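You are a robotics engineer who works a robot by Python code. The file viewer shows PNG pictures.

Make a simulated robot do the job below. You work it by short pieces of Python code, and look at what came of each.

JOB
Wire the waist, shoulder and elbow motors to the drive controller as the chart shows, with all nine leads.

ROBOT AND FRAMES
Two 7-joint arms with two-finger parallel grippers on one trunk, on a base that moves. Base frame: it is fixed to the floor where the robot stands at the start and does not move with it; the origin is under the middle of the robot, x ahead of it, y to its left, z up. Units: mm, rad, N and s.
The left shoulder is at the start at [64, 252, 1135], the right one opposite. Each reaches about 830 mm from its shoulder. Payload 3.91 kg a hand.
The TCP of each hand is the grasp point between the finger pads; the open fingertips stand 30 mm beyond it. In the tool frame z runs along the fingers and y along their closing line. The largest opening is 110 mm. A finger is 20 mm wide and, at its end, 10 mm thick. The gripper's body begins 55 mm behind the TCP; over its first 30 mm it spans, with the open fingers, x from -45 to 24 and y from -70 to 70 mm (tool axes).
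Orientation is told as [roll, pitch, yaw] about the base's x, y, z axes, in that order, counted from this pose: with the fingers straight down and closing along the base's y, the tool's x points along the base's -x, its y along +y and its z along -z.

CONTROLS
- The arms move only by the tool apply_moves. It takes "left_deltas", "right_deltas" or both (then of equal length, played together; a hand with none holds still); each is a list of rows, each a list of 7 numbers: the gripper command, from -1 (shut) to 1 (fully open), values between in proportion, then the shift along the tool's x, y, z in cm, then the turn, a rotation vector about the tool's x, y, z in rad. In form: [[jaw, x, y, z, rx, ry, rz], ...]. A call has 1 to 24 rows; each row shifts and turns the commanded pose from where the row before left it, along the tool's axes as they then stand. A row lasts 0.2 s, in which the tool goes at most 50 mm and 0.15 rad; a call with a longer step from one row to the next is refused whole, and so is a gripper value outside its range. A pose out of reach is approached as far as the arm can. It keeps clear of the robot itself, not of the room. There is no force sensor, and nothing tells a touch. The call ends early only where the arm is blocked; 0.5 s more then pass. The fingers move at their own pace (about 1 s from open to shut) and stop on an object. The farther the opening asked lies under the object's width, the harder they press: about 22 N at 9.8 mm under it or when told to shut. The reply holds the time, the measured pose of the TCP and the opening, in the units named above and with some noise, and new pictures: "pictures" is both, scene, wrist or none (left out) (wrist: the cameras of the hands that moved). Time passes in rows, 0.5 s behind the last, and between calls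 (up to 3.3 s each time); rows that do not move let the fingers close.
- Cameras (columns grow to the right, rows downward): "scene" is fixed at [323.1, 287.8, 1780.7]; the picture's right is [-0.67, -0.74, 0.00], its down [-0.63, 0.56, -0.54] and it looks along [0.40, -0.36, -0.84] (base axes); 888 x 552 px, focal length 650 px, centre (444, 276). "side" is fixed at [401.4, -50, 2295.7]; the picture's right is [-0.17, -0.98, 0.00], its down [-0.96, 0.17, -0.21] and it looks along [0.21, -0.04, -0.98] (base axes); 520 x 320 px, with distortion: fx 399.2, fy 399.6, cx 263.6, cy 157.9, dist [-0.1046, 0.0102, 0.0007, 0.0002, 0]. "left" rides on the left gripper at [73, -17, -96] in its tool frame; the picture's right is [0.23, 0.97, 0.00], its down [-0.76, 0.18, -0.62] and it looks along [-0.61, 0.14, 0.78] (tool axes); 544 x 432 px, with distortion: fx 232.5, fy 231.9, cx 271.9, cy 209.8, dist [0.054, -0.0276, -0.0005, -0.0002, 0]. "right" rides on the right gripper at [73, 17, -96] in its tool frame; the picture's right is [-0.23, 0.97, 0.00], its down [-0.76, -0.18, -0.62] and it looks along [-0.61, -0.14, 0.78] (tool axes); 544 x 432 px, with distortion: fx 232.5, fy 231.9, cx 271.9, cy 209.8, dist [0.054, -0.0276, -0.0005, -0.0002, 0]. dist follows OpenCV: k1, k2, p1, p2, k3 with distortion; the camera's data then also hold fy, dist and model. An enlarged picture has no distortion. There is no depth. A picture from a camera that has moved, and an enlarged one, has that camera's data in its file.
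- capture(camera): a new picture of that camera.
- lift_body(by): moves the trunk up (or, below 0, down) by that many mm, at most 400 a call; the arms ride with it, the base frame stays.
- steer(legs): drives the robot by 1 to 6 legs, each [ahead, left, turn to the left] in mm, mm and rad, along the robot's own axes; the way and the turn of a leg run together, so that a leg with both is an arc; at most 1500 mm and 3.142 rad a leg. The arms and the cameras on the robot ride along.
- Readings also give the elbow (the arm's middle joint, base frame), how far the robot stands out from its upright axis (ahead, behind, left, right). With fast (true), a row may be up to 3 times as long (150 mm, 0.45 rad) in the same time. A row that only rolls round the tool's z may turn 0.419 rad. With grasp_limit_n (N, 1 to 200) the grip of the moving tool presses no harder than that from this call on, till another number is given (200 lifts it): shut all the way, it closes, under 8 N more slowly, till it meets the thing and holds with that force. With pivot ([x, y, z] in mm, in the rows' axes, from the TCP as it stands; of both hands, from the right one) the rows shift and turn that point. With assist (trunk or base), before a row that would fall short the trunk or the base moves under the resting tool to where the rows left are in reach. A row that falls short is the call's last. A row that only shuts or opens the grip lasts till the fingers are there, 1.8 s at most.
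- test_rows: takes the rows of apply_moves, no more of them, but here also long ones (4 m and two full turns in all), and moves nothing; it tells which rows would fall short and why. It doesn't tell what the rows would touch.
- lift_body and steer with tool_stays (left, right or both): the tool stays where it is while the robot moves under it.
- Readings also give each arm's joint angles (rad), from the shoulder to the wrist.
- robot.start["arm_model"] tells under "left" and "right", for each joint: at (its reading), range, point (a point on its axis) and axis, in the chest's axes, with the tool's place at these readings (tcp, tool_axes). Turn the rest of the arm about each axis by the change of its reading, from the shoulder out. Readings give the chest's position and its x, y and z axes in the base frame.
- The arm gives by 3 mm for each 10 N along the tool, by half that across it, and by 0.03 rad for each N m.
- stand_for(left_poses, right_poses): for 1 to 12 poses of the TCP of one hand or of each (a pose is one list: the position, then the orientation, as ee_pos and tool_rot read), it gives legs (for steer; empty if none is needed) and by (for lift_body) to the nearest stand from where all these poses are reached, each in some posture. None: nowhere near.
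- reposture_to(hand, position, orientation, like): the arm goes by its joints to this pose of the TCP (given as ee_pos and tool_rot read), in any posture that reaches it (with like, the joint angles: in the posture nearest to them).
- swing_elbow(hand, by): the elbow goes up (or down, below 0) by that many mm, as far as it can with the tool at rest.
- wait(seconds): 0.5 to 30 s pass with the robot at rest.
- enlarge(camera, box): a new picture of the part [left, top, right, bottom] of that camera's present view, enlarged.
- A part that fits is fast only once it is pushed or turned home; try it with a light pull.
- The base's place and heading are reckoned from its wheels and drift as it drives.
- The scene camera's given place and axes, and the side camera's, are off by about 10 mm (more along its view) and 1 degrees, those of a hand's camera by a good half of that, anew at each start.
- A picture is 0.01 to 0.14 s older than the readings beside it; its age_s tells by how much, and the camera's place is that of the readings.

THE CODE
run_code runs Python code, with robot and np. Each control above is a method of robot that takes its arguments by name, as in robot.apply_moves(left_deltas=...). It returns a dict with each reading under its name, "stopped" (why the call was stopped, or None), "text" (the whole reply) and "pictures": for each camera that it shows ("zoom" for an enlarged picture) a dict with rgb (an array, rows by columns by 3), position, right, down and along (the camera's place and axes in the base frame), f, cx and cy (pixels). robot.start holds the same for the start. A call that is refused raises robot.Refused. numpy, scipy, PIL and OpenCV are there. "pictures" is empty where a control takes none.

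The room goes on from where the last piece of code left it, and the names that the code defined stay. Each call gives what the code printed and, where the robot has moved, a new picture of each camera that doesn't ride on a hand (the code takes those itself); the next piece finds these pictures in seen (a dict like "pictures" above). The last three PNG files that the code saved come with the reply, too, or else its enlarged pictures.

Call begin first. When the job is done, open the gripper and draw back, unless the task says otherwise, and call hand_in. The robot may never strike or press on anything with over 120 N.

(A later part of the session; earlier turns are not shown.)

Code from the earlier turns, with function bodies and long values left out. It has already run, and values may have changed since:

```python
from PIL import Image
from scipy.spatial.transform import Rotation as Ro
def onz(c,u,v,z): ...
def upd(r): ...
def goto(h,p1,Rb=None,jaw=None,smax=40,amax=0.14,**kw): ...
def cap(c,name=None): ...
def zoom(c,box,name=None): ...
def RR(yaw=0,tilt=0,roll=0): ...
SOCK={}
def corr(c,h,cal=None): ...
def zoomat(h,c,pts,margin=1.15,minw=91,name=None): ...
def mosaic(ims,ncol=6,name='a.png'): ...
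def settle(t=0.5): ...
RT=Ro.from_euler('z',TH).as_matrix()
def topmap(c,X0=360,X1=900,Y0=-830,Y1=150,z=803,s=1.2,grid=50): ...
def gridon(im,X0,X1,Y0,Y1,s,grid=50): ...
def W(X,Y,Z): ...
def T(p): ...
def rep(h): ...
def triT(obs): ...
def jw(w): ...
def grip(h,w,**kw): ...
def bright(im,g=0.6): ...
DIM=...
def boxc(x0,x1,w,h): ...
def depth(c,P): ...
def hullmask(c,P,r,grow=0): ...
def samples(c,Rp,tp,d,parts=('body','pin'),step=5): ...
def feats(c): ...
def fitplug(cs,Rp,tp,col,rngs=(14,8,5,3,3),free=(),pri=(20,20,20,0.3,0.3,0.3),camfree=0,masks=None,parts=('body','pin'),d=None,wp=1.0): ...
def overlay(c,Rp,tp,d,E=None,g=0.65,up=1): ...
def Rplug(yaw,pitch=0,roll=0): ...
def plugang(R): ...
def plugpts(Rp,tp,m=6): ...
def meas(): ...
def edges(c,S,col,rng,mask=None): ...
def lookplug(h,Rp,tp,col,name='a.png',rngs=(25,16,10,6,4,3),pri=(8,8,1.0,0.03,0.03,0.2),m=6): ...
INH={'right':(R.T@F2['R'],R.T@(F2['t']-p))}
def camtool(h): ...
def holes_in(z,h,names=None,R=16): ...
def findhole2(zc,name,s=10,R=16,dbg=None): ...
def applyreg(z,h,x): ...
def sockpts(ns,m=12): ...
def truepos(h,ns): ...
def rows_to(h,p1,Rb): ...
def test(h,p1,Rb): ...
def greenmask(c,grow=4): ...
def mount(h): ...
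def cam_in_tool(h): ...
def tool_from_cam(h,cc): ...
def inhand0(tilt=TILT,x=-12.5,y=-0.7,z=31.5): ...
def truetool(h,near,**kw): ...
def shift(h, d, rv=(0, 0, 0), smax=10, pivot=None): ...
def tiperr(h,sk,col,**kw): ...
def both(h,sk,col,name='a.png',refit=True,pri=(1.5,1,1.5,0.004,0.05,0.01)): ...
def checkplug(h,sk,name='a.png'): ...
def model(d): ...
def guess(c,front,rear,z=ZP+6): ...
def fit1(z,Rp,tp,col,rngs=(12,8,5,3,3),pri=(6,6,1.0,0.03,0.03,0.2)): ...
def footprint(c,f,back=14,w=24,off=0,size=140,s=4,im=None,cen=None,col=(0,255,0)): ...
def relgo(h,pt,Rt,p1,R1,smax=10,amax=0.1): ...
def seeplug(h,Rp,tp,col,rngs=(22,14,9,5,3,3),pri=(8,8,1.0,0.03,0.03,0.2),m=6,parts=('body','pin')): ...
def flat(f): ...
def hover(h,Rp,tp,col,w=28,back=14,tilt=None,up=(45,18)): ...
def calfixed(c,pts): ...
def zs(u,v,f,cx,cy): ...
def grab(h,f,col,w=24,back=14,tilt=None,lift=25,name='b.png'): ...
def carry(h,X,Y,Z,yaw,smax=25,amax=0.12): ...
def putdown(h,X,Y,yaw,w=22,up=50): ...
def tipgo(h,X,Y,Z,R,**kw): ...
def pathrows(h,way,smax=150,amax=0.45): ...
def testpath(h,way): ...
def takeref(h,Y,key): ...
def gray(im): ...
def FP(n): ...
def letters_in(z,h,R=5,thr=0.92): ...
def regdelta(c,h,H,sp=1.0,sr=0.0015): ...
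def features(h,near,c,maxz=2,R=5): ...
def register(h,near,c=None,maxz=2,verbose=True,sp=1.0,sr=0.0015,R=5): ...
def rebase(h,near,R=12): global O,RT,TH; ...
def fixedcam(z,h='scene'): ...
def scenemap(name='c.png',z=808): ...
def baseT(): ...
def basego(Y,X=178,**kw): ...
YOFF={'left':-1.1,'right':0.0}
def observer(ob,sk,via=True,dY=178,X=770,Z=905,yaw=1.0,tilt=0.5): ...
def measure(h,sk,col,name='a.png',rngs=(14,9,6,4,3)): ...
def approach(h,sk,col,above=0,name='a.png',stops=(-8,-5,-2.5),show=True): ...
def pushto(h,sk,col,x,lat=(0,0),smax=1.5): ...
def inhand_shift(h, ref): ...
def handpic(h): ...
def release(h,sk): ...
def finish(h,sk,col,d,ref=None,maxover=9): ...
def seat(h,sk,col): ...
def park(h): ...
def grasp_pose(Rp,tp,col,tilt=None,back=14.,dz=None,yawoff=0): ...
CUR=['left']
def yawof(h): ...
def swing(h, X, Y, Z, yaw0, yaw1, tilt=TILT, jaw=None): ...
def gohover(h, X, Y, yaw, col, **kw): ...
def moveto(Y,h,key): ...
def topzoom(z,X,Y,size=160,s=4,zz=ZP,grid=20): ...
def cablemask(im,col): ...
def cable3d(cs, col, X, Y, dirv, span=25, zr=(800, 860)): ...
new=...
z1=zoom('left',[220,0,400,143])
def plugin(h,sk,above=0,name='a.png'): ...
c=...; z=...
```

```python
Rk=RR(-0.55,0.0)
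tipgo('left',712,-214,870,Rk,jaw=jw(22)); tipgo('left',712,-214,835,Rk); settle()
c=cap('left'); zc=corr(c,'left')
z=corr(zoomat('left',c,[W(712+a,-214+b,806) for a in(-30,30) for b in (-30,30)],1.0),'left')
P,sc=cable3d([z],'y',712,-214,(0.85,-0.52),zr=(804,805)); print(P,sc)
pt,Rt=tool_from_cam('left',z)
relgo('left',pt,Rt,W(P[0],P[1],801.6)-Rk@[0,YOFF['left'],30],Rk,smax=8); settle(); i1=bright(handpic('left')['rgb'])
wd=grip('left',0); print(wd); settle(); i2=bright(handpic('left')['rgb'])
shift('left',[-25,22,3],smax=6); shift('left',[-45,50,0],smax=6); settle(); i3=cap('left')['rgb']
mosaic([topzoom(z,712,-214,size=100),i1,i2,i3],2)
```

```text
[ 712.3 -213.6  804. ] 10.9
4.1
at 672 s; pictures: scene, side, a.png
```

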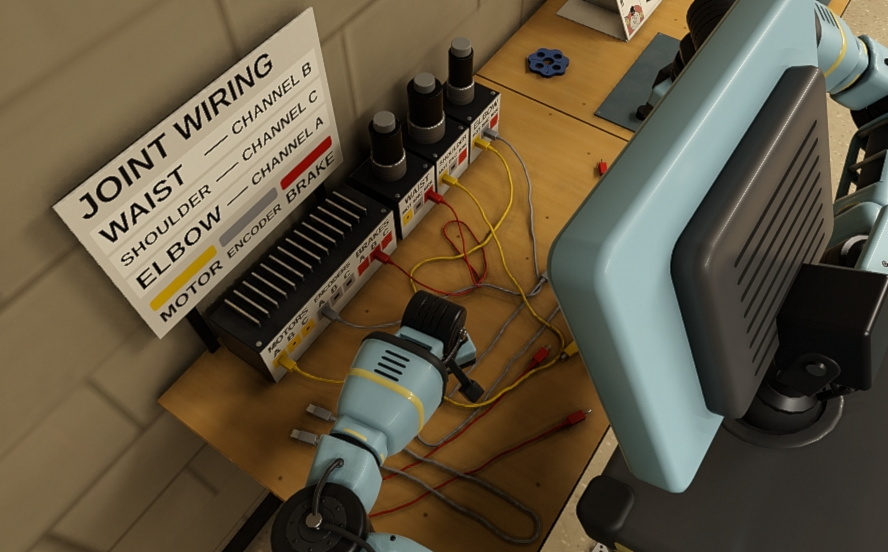

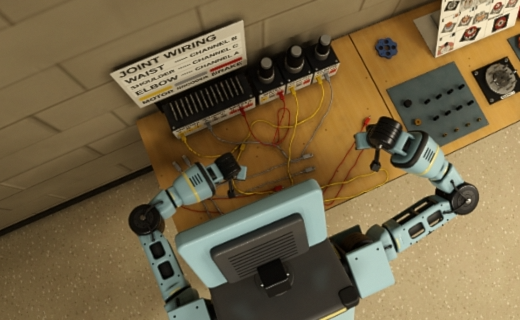

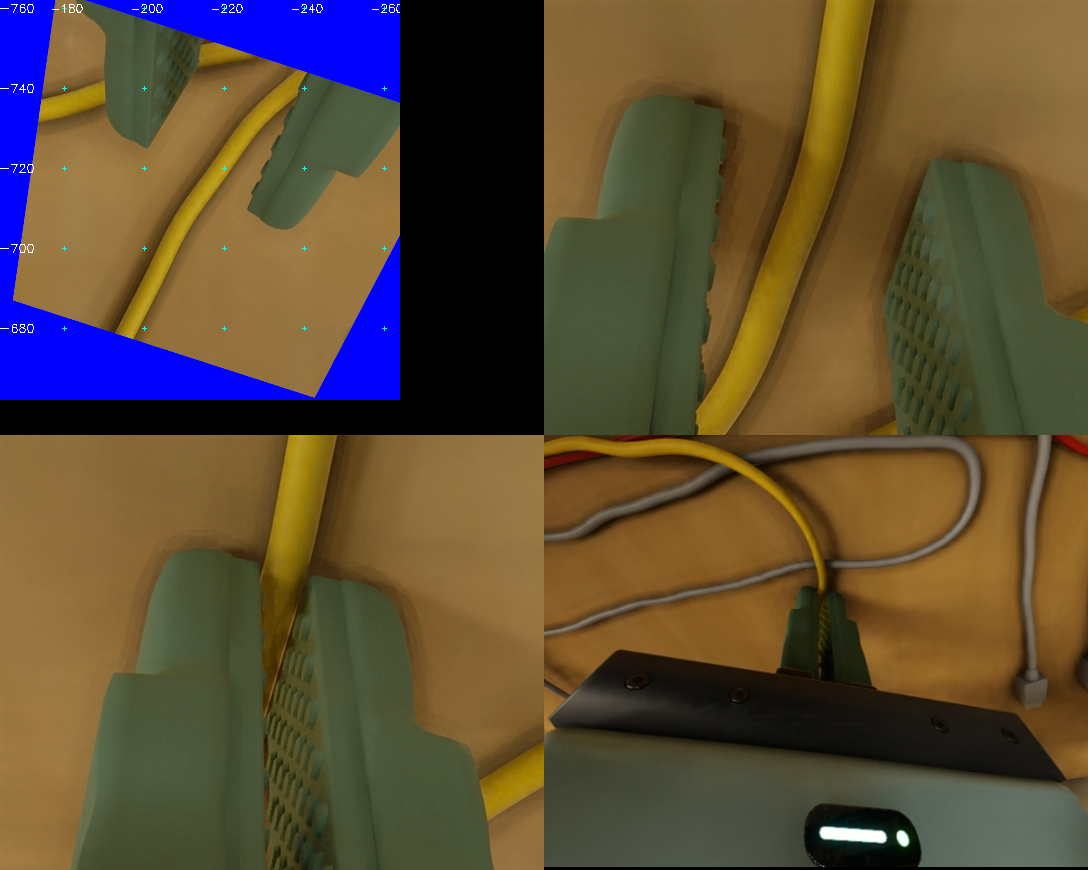

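```python
goto('right',W(680,-440,1020),RR(0.4,0.2),jaw=1.0); goto('right',W(700,-370,940),RR(0.7,0.15)); settle()
i1=cap('right')['rgb']
shift('left',[-5,5,8],smax=6); shift('left',[-40,45,0],smax=6); settle()
c=cap('right'); z=corr(zoomat('right',c,[W(700+a,-200+b,806) for a in(-70,70) for b in (-70,70)],1.0),'right')
mosaic([i1,c['rgb'],bright(z['rgb'])],3); rep('left')
```

```text
left T [600.2 -91.3 839.8] roll,tilt,yaw [-0.001  0.006 -0.546] w 4.0 [1.864, 0.412, -1.691, 1.899, -1.789, 1.442, -2.155] t 678.9
at 679 s; pictures: scene, side, a.png
```

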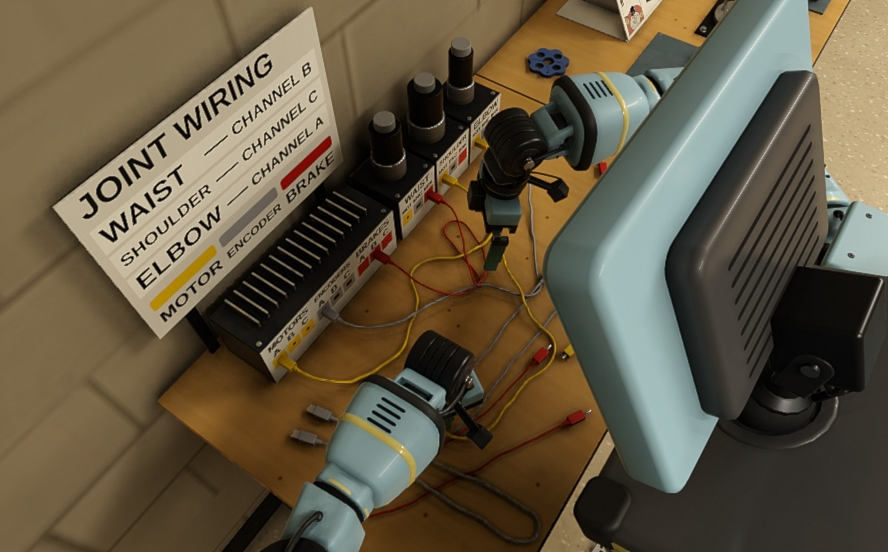

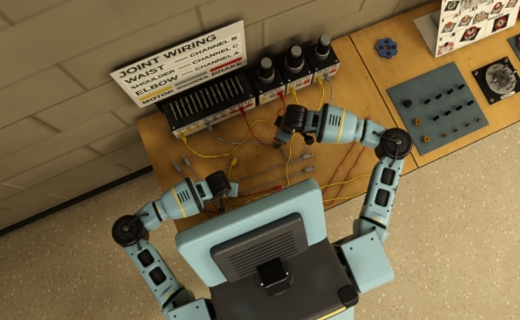

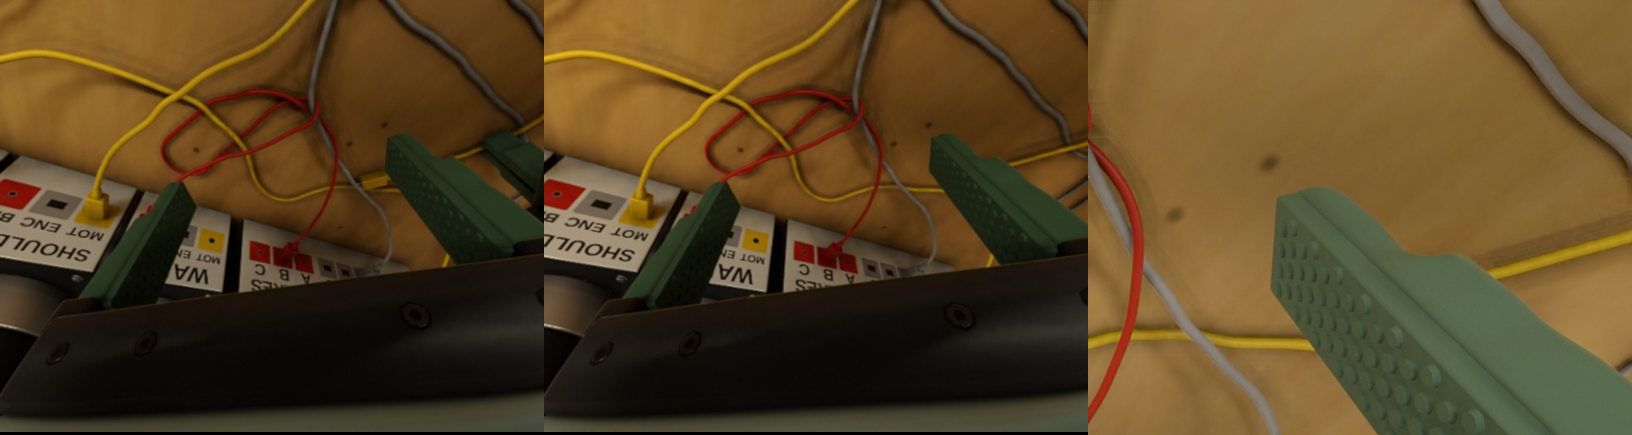

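```python
grip('left',16); settle(); shift('left',[0,0,90],smax=20); park('right')
goto('left',W(660,-150,950),RR(-0.5,0.2),jaw=1.0); settle()
c=cap('left','b.png'); z=corr(zoomat('left',c,[W(690+a,-175+b,806) for a in(-60,60) for b in (-60,60)],1.0),'left')
mosaic([topzoom(z,690,-175,size=160,s=3),bright(z['rgb'])],2)
```

```text
at 691 s; pictures: scene, side, b.png, a.png
```

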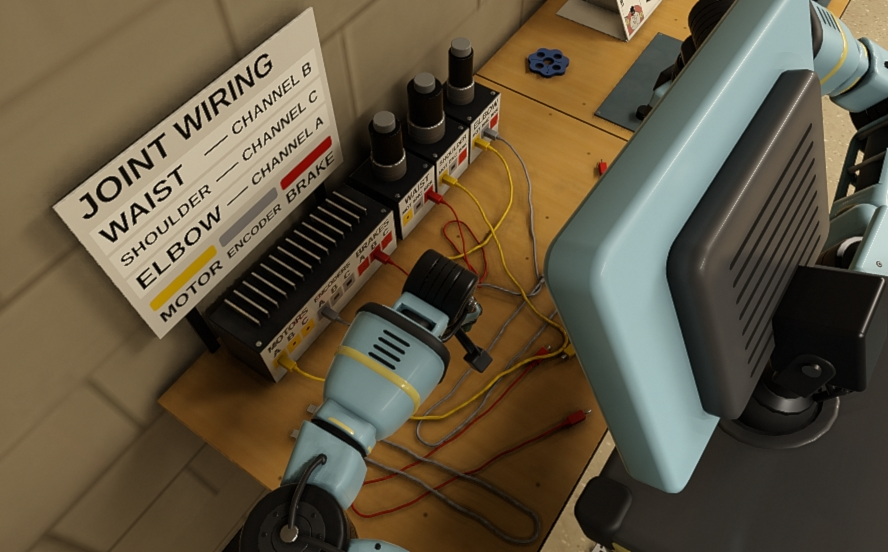

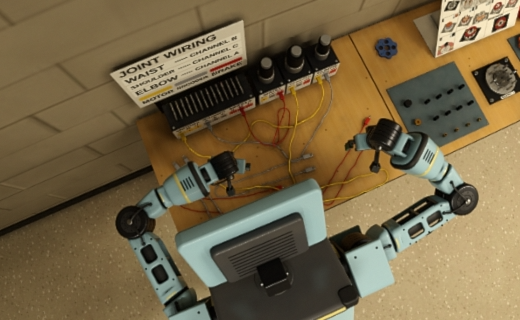

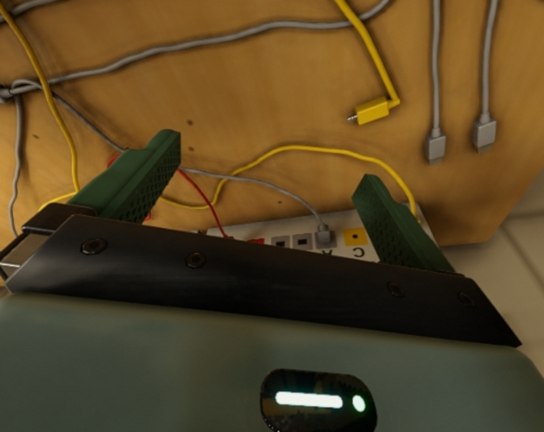

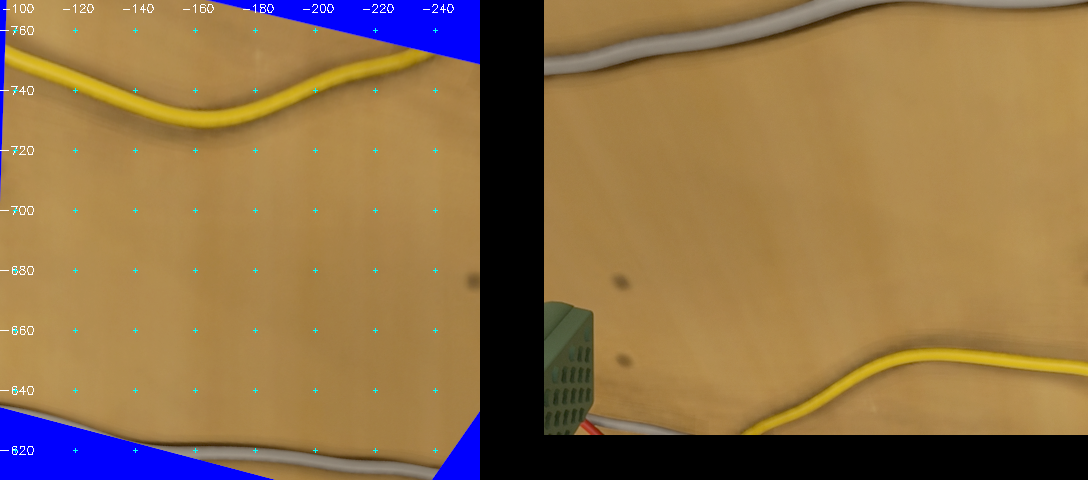

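```python
ims=[]
for i in range(2):
    settle(1.0); c=cap('left'); z=corr(zoom('left',[320,50,440,145]),'left'); ims.append(bright(z['rgb']))
print(T(onz(corr(c,'left'),372,112,810)))
mosaic(ims+[c['rgb']],3)
```

```text
[707.75 -71.19 810.  ]
at 693 s; pictures: scene, side, a.png
```

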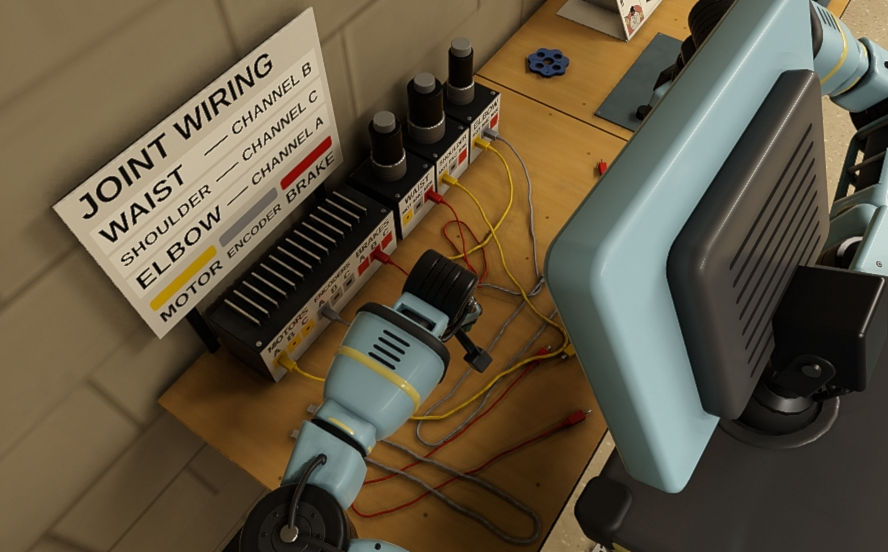

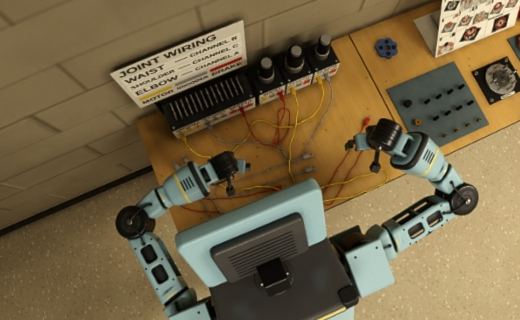

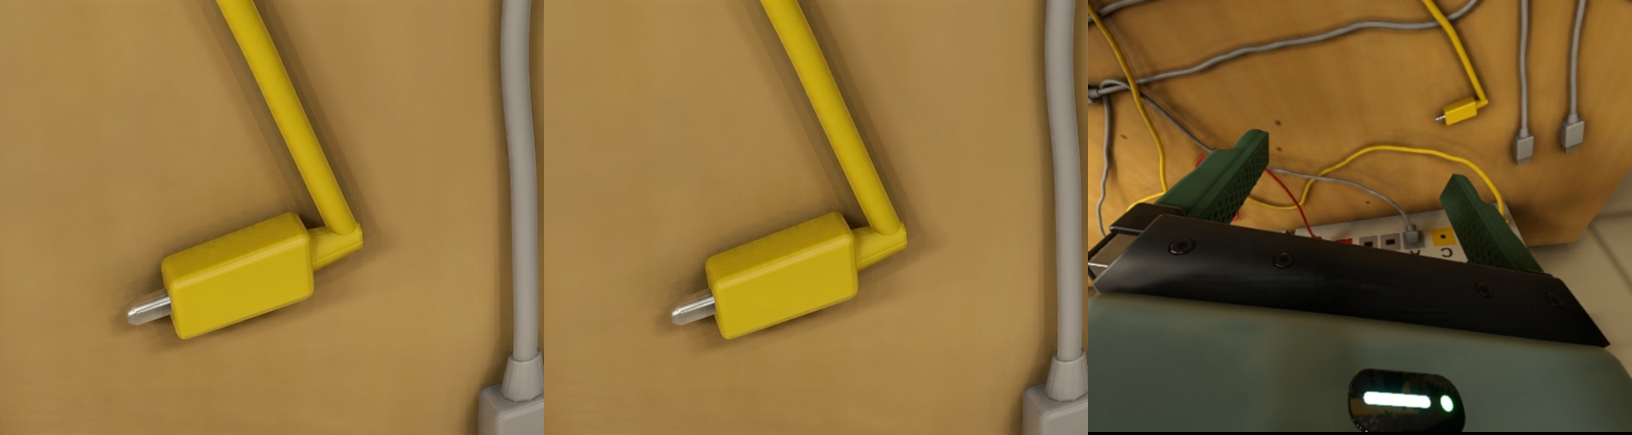

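```python
Rp,tp=guess(z,(176,310),(311,268)); fa=fit1(z,Rp,tp,'y',rngs=(10,6,4,3)); cen=T(fa['t']+fa['R']@[-14,0,0]); yw=plugang(fa['R'])[0]
park('left')
f=gohover('right',cen[0],cen[1],yw,'y')
```

```text
plug [711.3 -84.5 806.1] [-1.413 -0.004  0.004] 0.4 0.92
plug [710.8 -84.1 806.1] [-1.42  -0.001  0.034] 0.29 0.92 116
plug [710.8 -84.  806.2] [-1.421 -0.002  0.034] 0.31 0.91 116
right T [707.3 -62.  879.4] roll,tilt,yaw [ 0.005  0.301 -1.415] w 29.8 [1.904, -0.295, -1.627, 0.86, -1.827, 1.723, -0.588] t 702.1
at 702 s; pictures: scene, side, a.png
```

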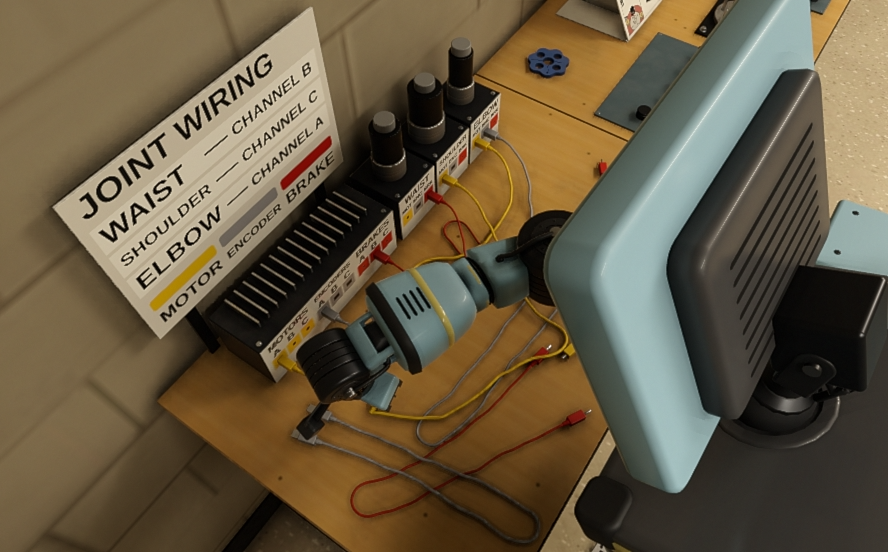

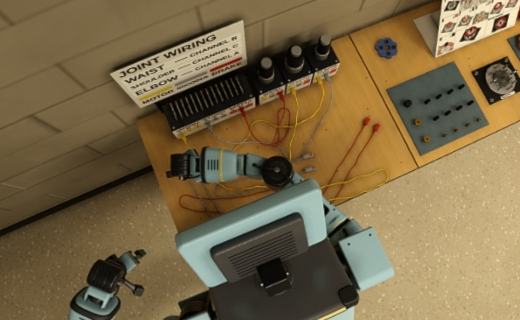

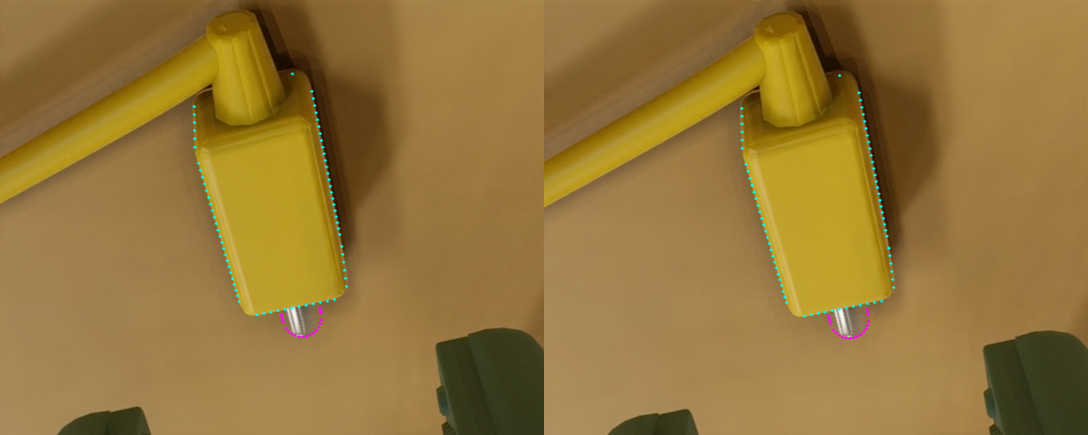

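```python
Rp,tp=flat(f)
for tl in (0.3,0.25,0.15,0.0):
    pg,Rg=grasp_pose(Rp,tp,'y',tl); print(tl,testpath('right',[(pg+[0,0,45],Rg),(pg,Rg)]))
CUR[0]='left'; pg,Rg=grasp_pose(Rp,tp,'y'); CUR[0]='right'
print(testpath('left',[(pg+[0,0,145],Rg),(pg,Rg)]))
```

```text
0.3 right hand would fall short: row 2 (row 2: the arm would meet the robot's body; short by 34.0 mm and 0.0 rad; the last pose is in reach with the trunk moved by -100.0 mm; with assist the robot looks for a place from which the rows are in reach)
0.25 every row is in reach
0.15 every row is in reach
0.0 every row is in reach
left hand would fall short: row 2, 3 (row 2: the arm would meet the other arm; short by 123.0 mm and 0.524 rad; the last pose is in reach with the trunk moved by 100.0 mm; with assist the robot looks for a place from which the rows are in reach)
at 702 s; pictures: scene, side
```

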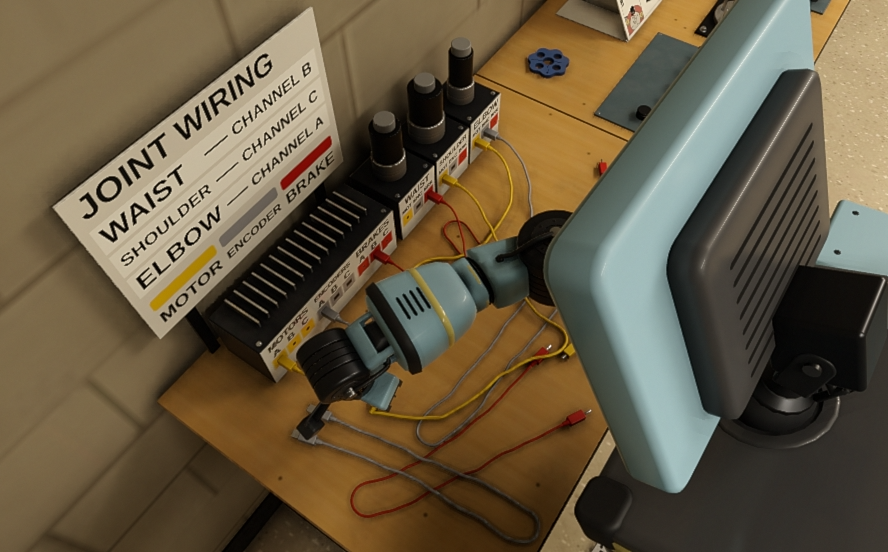

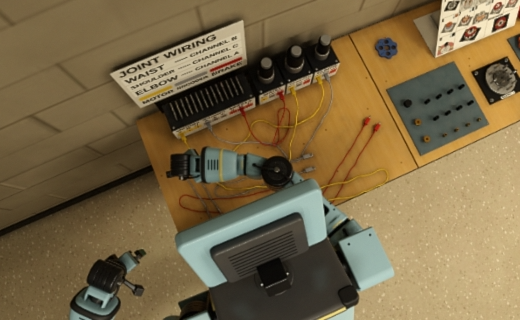

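```python
def send(h,rows,**kw):
    r=None
    for i in range(0,len(rows),24):
        r=upd(robot.apply_moves(**{h+'_deltas':rows[i:i+24]},pictures='none',**kw))
        if r['stopped']: print('STOPPED',r['stopped']); break
        ls=[l for l in r['text'].split('\n') if 'short' in l]
        if ls: print('SHORT',ls[0][:160]); r['stopped']='short'; break
    return r
f=hover('right',Rp,tp,'y',tilt=0.15)
wd=grab('right',f,'y',w=24,tilt=0.15,lift=15)
if 12<wd<16:
    carry('right',712,-85,822,-0.6,smax=8); carry('right',712,-75,822,0.25,smax=8); settle(); i1=cap('right')['rgb']
    putdown('right',712,-75,0.25); settle(); i2=cap('right')['rgb']
    mosaic([i1,i2],2,'c.png')
```

```text
plug [710.7 -83.2 806.4] [-1.422  0.003  0.019] 0.12 0.95 120
plug [710.3 -85.4 807. ] [-1.423 -0.006  0.026] 0.23 0.96 123
right T [708.4 -63.7 851.5] roll,tilt,yaw [ 0.     0.154 -1.422] w 29.8 [1.843, -0.197, -1.592, 0.956, -1.822, 1.602, -0.571] t 704.9
right T [708.9 -67.1 834.3] roll,tilt,yaw [-0.007  0.146 -1.422] w 13.9 [1.813, -0.202, -1.606, 0.927, -1.831, 1.574, -0.588] t 708.3
at 718 s; pictures: scene, side, a.png, b.png, c.png
```

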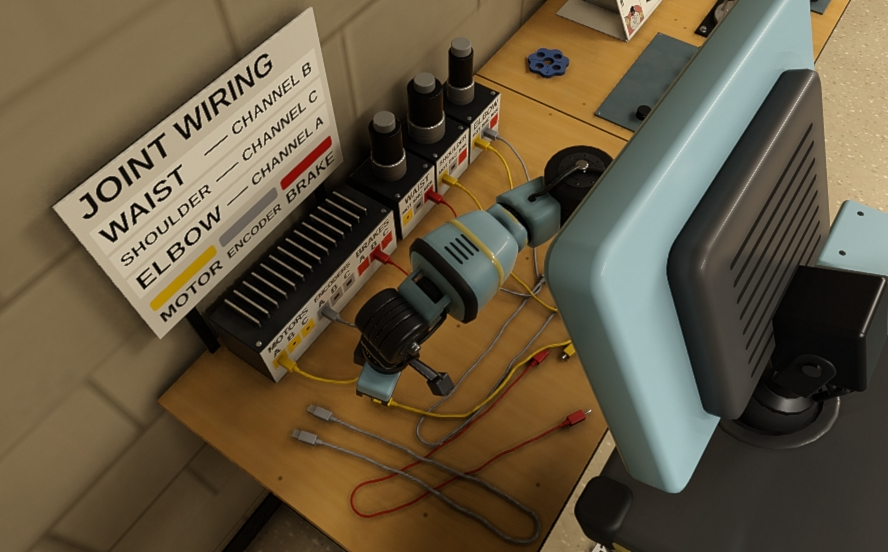

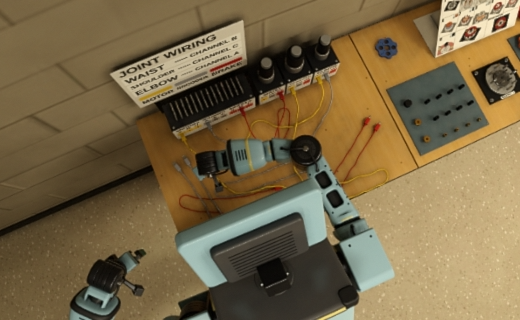

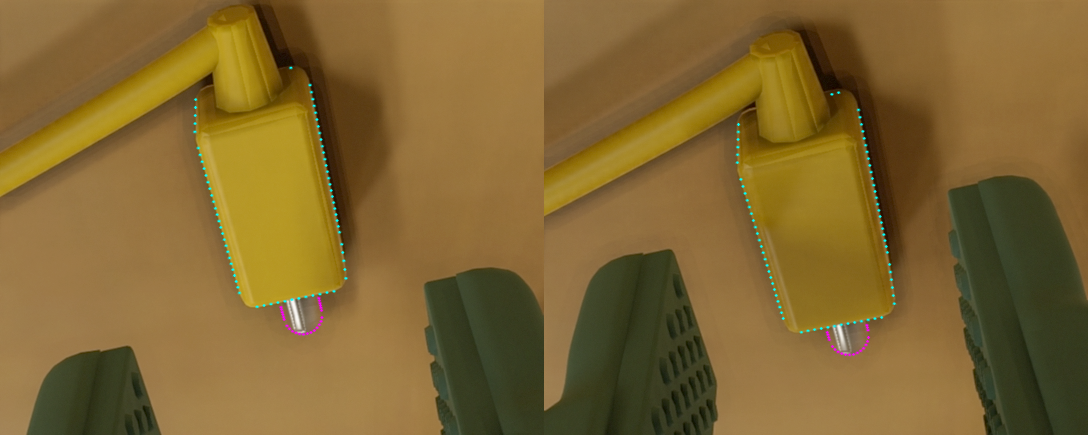

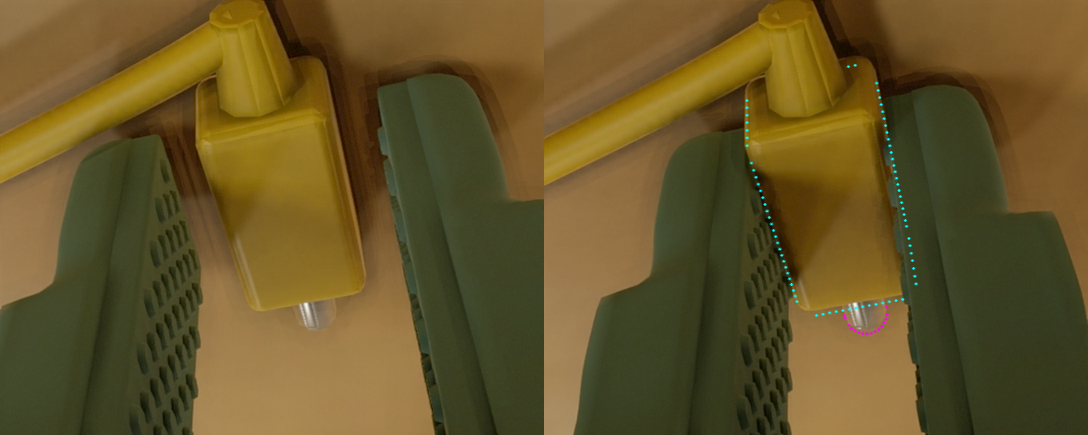

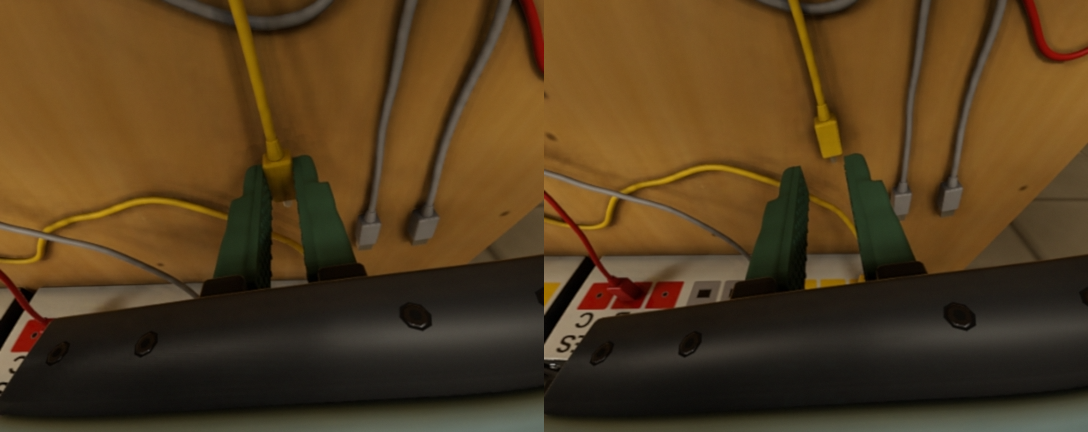

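```python
c=corr(cap('right'),'right'); Rp,tp=guess(c,(831-544,156),(825-544,121)); cen=T(tp+Rp@[-14,0,0]); print(cen,plugang(Rp))
goto('right',W(680,-150,980),RR(0.2,0.2)); goto('right',W(660,-400,1020),RR(0.4,0.3))
f=gohover('left',cen[0],cen[1],plugang(Rp)[0],'y')
if f['inl']>0.8:
  wd=grab('left',f,'y',w=24,lift=75)
  if 12<wd<16:
    carry('left',760,-90,895,0.0,smax=15); carry('left',800,SOCK['Cy'][1],878,0.0,smax=12); settle(); rep('left')
    observer('right','Cy',dY=185,yaw=0.8,Z=925,X=765)
    new=measure('left','Cy','y','c.png')
```

```text
[702.499 -74.012 806.   ] [0.22 0.   0.  ]
plug [714.3 -70.2 806.1] [ 0.261  0.006 -0.012] 0.1 0.99 124
plug [714.5 -70.7 807.5] [ 0.259  0.017 -0.018] 0.22 1.0 121
left T [692.1 -76.2 850.7] roll,tilt,yaw [-0.     0.3    0.259] w 30.4 [1.876, 0.386, -1.682, 1.759, -2.054, 1.466, -1.429] t 727.0
left T [693.  -76.5 833.5] roll,tilt,yaw [0.009 0.299 0.259] w 13.9 [1.85, 0.374, -1.702, 1.726, -2.077, 1.445, -1.436] t 730.5
left T [777.4 -91.5 905.1] roll,tilt,yaw [-0.     0.295 -0.004] w 13.9 [1.96, 0.302, -1.604, 1.436, -1.915, 1.388, -1.953] t 735.6
right T [ 764.9 -276.9  926.2] roll,tilt,yaw [-0.005  0.504  0.805] w 0.0 [1.895, 0.681, -1.501, 1.688, -1.789, 1.068, -2.934] t 739.0
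left reg ['Bg', 'Cg'] 3 [-0.29  0.78  0.69] [ 0.4 -0.5  0.8] 0.06
right reg ['Cy', 'By', 'Ar', 'Cr'] 19 [ 0.04  0.68 -0.66] [-0.4 -3.  -0.7] 0.09
in hand [-13.8   -1.1   32.76] -> [-13.23  -0.98  32.3 ] turn [-0.001  0.028  0.   ] 0.66 0.71 [43, 54]
at 739 s; pictures: scene, side, a.png, b.png, c.png
```

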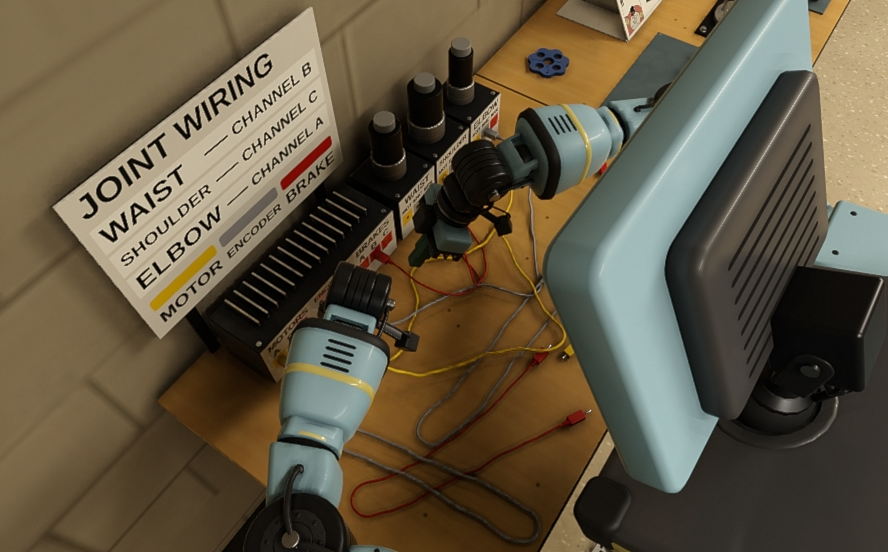

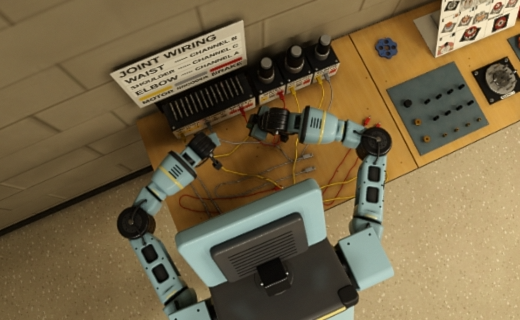

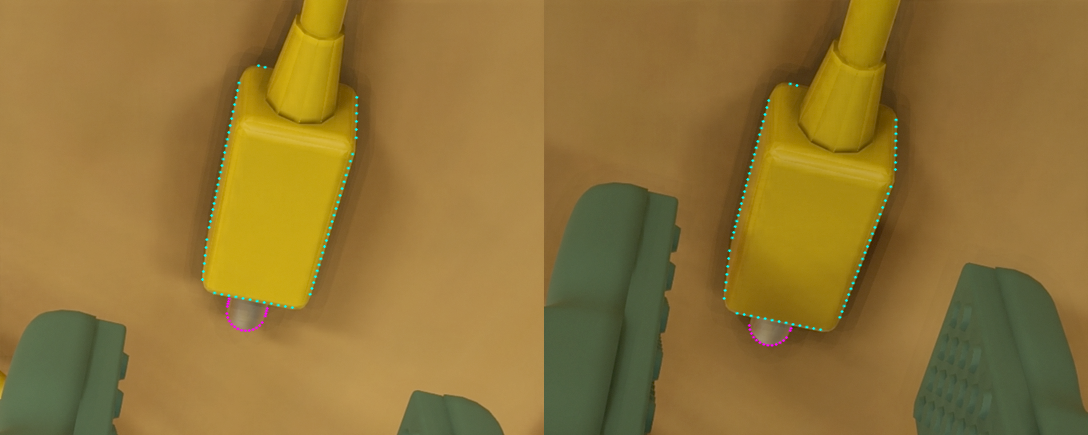

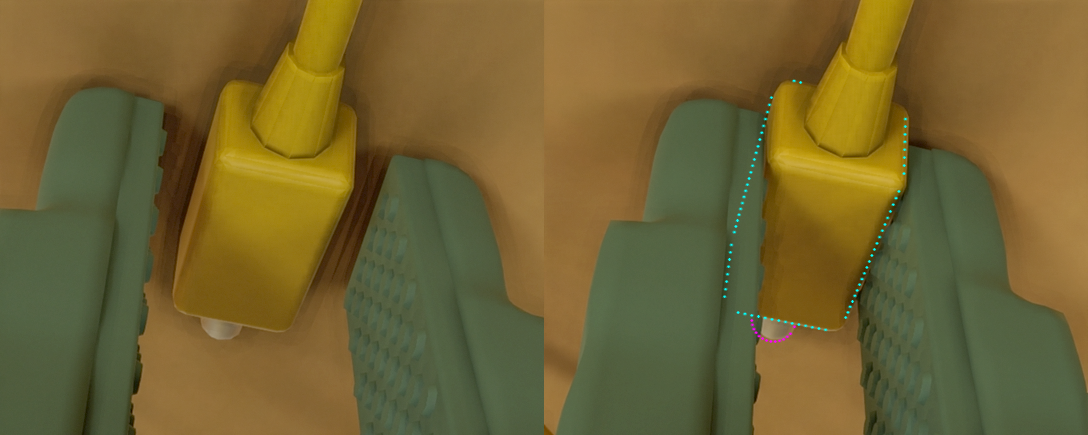

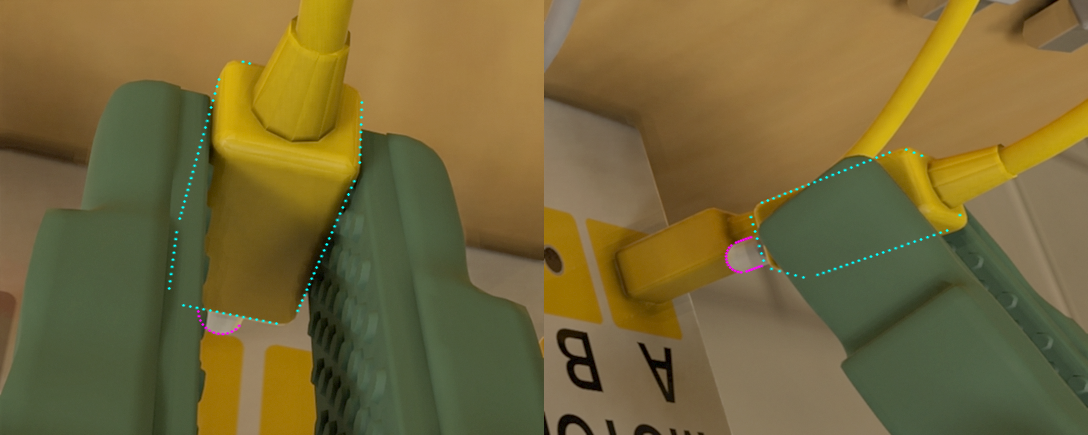

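```python
def measure(h,sk,col,name='a.png',rngs=(14,9,6,4,3),pp=0.002):
    ob='left' if h=='right' else 'right'
    near=W(*SOCK[sk])
    ch,xh,_=register(h,near); co,xo,_=register(ob,near)
    pt,Rt=tool_from_cam(h,applyreg(ch,h,xh)); Ri,ti=INH[h]; Rp,tp=Rt@Ri,pt+Rt@ti
    pts=plugpts(Rp,tp,5)
    zh=applyreg(zoomat(h,ch,pts,1.0),h,xh); zo=applyreg(zoomat(ob,co,pts,1.0),ob,xo)
    mk=[greenmask(zh),greenmask(zo)]
    f0=fitplug([zh,zo],Rp,tp,col,rngs=rngs,pri=(3,1.5,3,0.006,0.1,0.015),masks=mk)
    f=fitplug([zh,zo],Rp,tp,col,rngs=rngs,pri=(3,1.5,3,0.004,pp,0.004),masks=mk)
    new=(Rt.T@f['R'],Rt.T@(f['t']-pt))
    tipd=(f0['t']+f0['R'][:,0]*DIM[col]['lp']-f['t']-f['R'][:,0]*DIM[col]['lp'])@RT
    print('in hand',ti.round(2),'->',new[1].round(2),'turn',Ro.from_matrix(Ri.T@new[0]).as_rotvec(),round(f['med'],2),round(f['inl'],2),'| free turn',Ro.from_matrix(Rp.T@f0['R']).as_rotvec(),'tip diff',tipd.round(2))
    mosaic([overlay(c,f['R'],f['t'],f['d']) for c in f['cs']],2,name)
    return new
INH['left']=measure('left','Cy','y','c.png')
if plugin('left','Cy',above=22):
    park('right'); park('left')
```

```text
left reg ['Bg', 'Cg'] 3 [-0.29  0.79  0.68] [ 0.4 -0.5  0.7] 0.06
right reg ['Cy', 'By', 'Ar', 'Cr'] 19 [ 0.04  0.68 -0.66] [-0.4 -3.  -0.7] 0.09
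in hand [-13.8   -1.1   32.76] -> [-13.46  -0.9   32.5 ] turn [-0.  0. -0.] 0.51 0.79 | free turn [-0.001  0.026 -0.   ] tip diff [-0.28 -0.07 -0.11]
start [-54.28   1.31  28.01] [-0.001  0.006 -0.003]
above [-12.71  -0.2   22.84] [ 0.003  0.002 -0.002]
-12.0 [-11.96  -0.37  -0.15] [-0.003 -0.005 -0.   ]
-8 [-8.43  0.21 -0.15] [-0.003 -0.003  0.   ]
-5 [-5.35  0.3  -0.21] [-0.003 -0.004  0.   ]
left reg ['Bg', 'Cg'] 4 [ 0.06 -0.85  0.07] [ 0.  -1.3  2.4] 0.12
right reg ['Cy', 'Ar', 'Cr'] 13 [-0.11  0.68 -0.49] [-0.6 -2.4 -0.9] 0.09
by holder: tip [-2.48 -0.11 -0.35] [-0.003 -0.004 -0.   ]
by fit:    tip [-2.61 -0.06 -0.26] [-0.003  0.02  -0.   ] 0.62 0.81
cmd 4.0 [ 2.55 -0.06  0.08] [-0.002  0.001  0.001] 13.9
slip (array([0., 0.]), 1.0)
cmd 9.4 [ 5.26 -0.06  0.05] [-0.002  0.003  0.   ] 13.9
cmd 12.4 [ 8.68 -0.03 -0.08] [-0.002  0.004  0.001] 13.9
cmd 13.8 [ 9.73 -0.05 -0.11] [-0.001  0.007  0.001] 13.9
cmd 15.2 [ 9.75 -0.04 -0.13] [0.    0.009 0.001] 13.9
slip (array([0., 0.]), 0.99)
cmd 7.8 [ 9.75 -0.02 -0.07] [-0.004 -0.009 -0.   ] 13.9
slip (array([0., 0.]), 0.99)
cmd 10.3 [ 9.74 -0.   -0.08] [-0.004 -0.002 -0.001] 13.9
right reg ['By', 'Ar', 'Cr'] 17 [-0.04  0.61 -0.48] [-0.5 -2.5 -0.5] 0.08
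Cy offset [1.77 0.06 0.24] [-0.012  0.023  0.027] 0.85 0.66
at 766 s; pictures: scene, side, c.png, a.png, b.png
```

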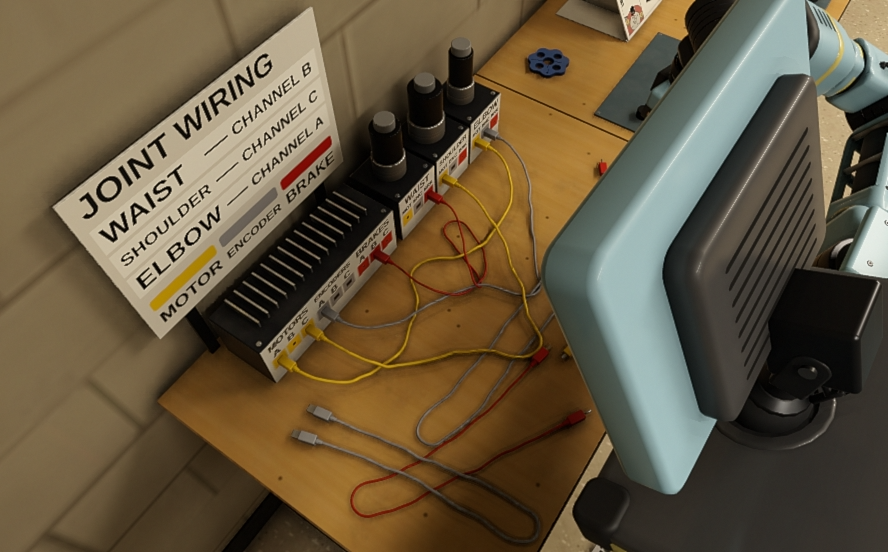

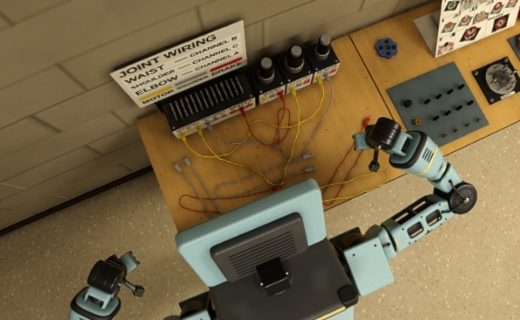

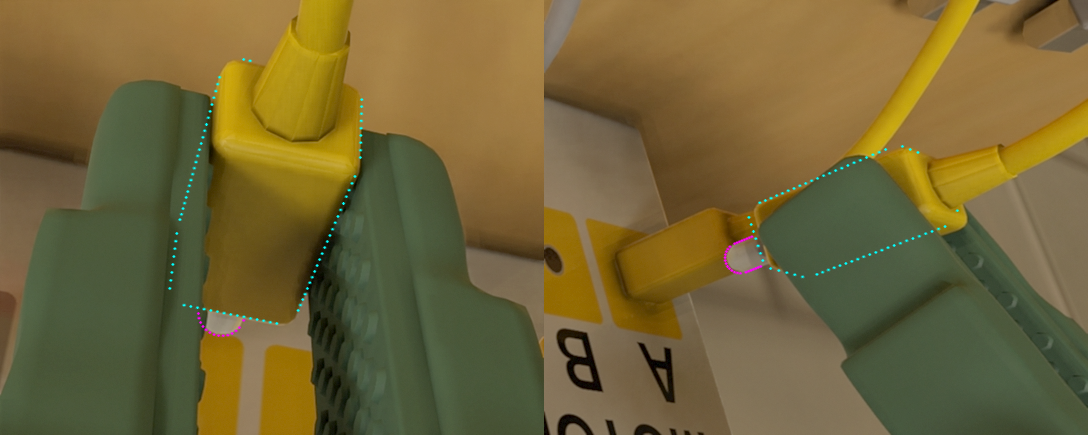

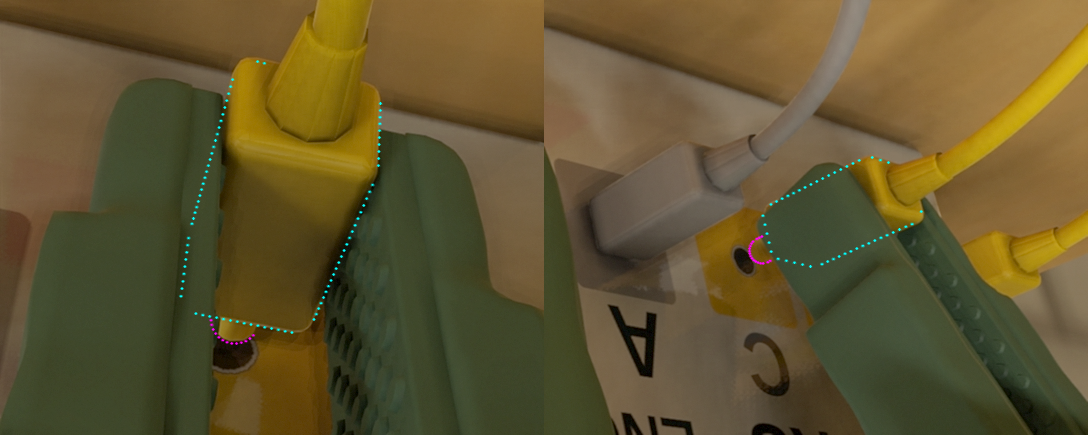

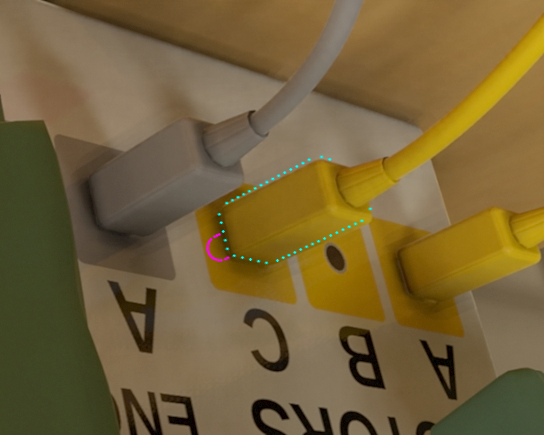

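```python
moveto(-340,'left','Br'); print(baseT())
def survey_top(h,X,Y,Z,yaw,box,s=2.0):
    goto(h,W(X,Y,Z),RR(yaw,-0.15),jaw=1.0); settle(); c=corr(cap(h),h)
    X0,X1,Y0,Y1=box; im=topmap(c,X0,X1,Y0,Y1,z=806,s=s); return gridon(bright(im),X0,X1,Y0,Y1,s)
im=survey_top('left',520,-200,1020,0.0,(380,720,-520,100)); Image.fromarray(im).save('a.png')
park('left'); scenemap('b.png');
```

```text
base (array([ 179.06 , -344.819]), np.float64(-0.02170995672103912))
left reg ['Ar', 'Cr', 'Cg', 'Bg'] 23 [ 1.04  4.94 -0.12] [-1.6 -2.7  2.6] 0.07
rebase [ 0.3 -5.7] -0.003 dz -0.0 27 res 0.6056163251885833
left reg ['Cr', 'Ar', 'Cg', 'Bg'] 18 [ 0.04  0.15 -0.04] [-1.5 -2.3 -0.5] 0.06
(array([ 180.264, -341.384]), np.float64(-0.018739967422098464))
at 777 s; pictures: scene, side, a.png, b.png
```

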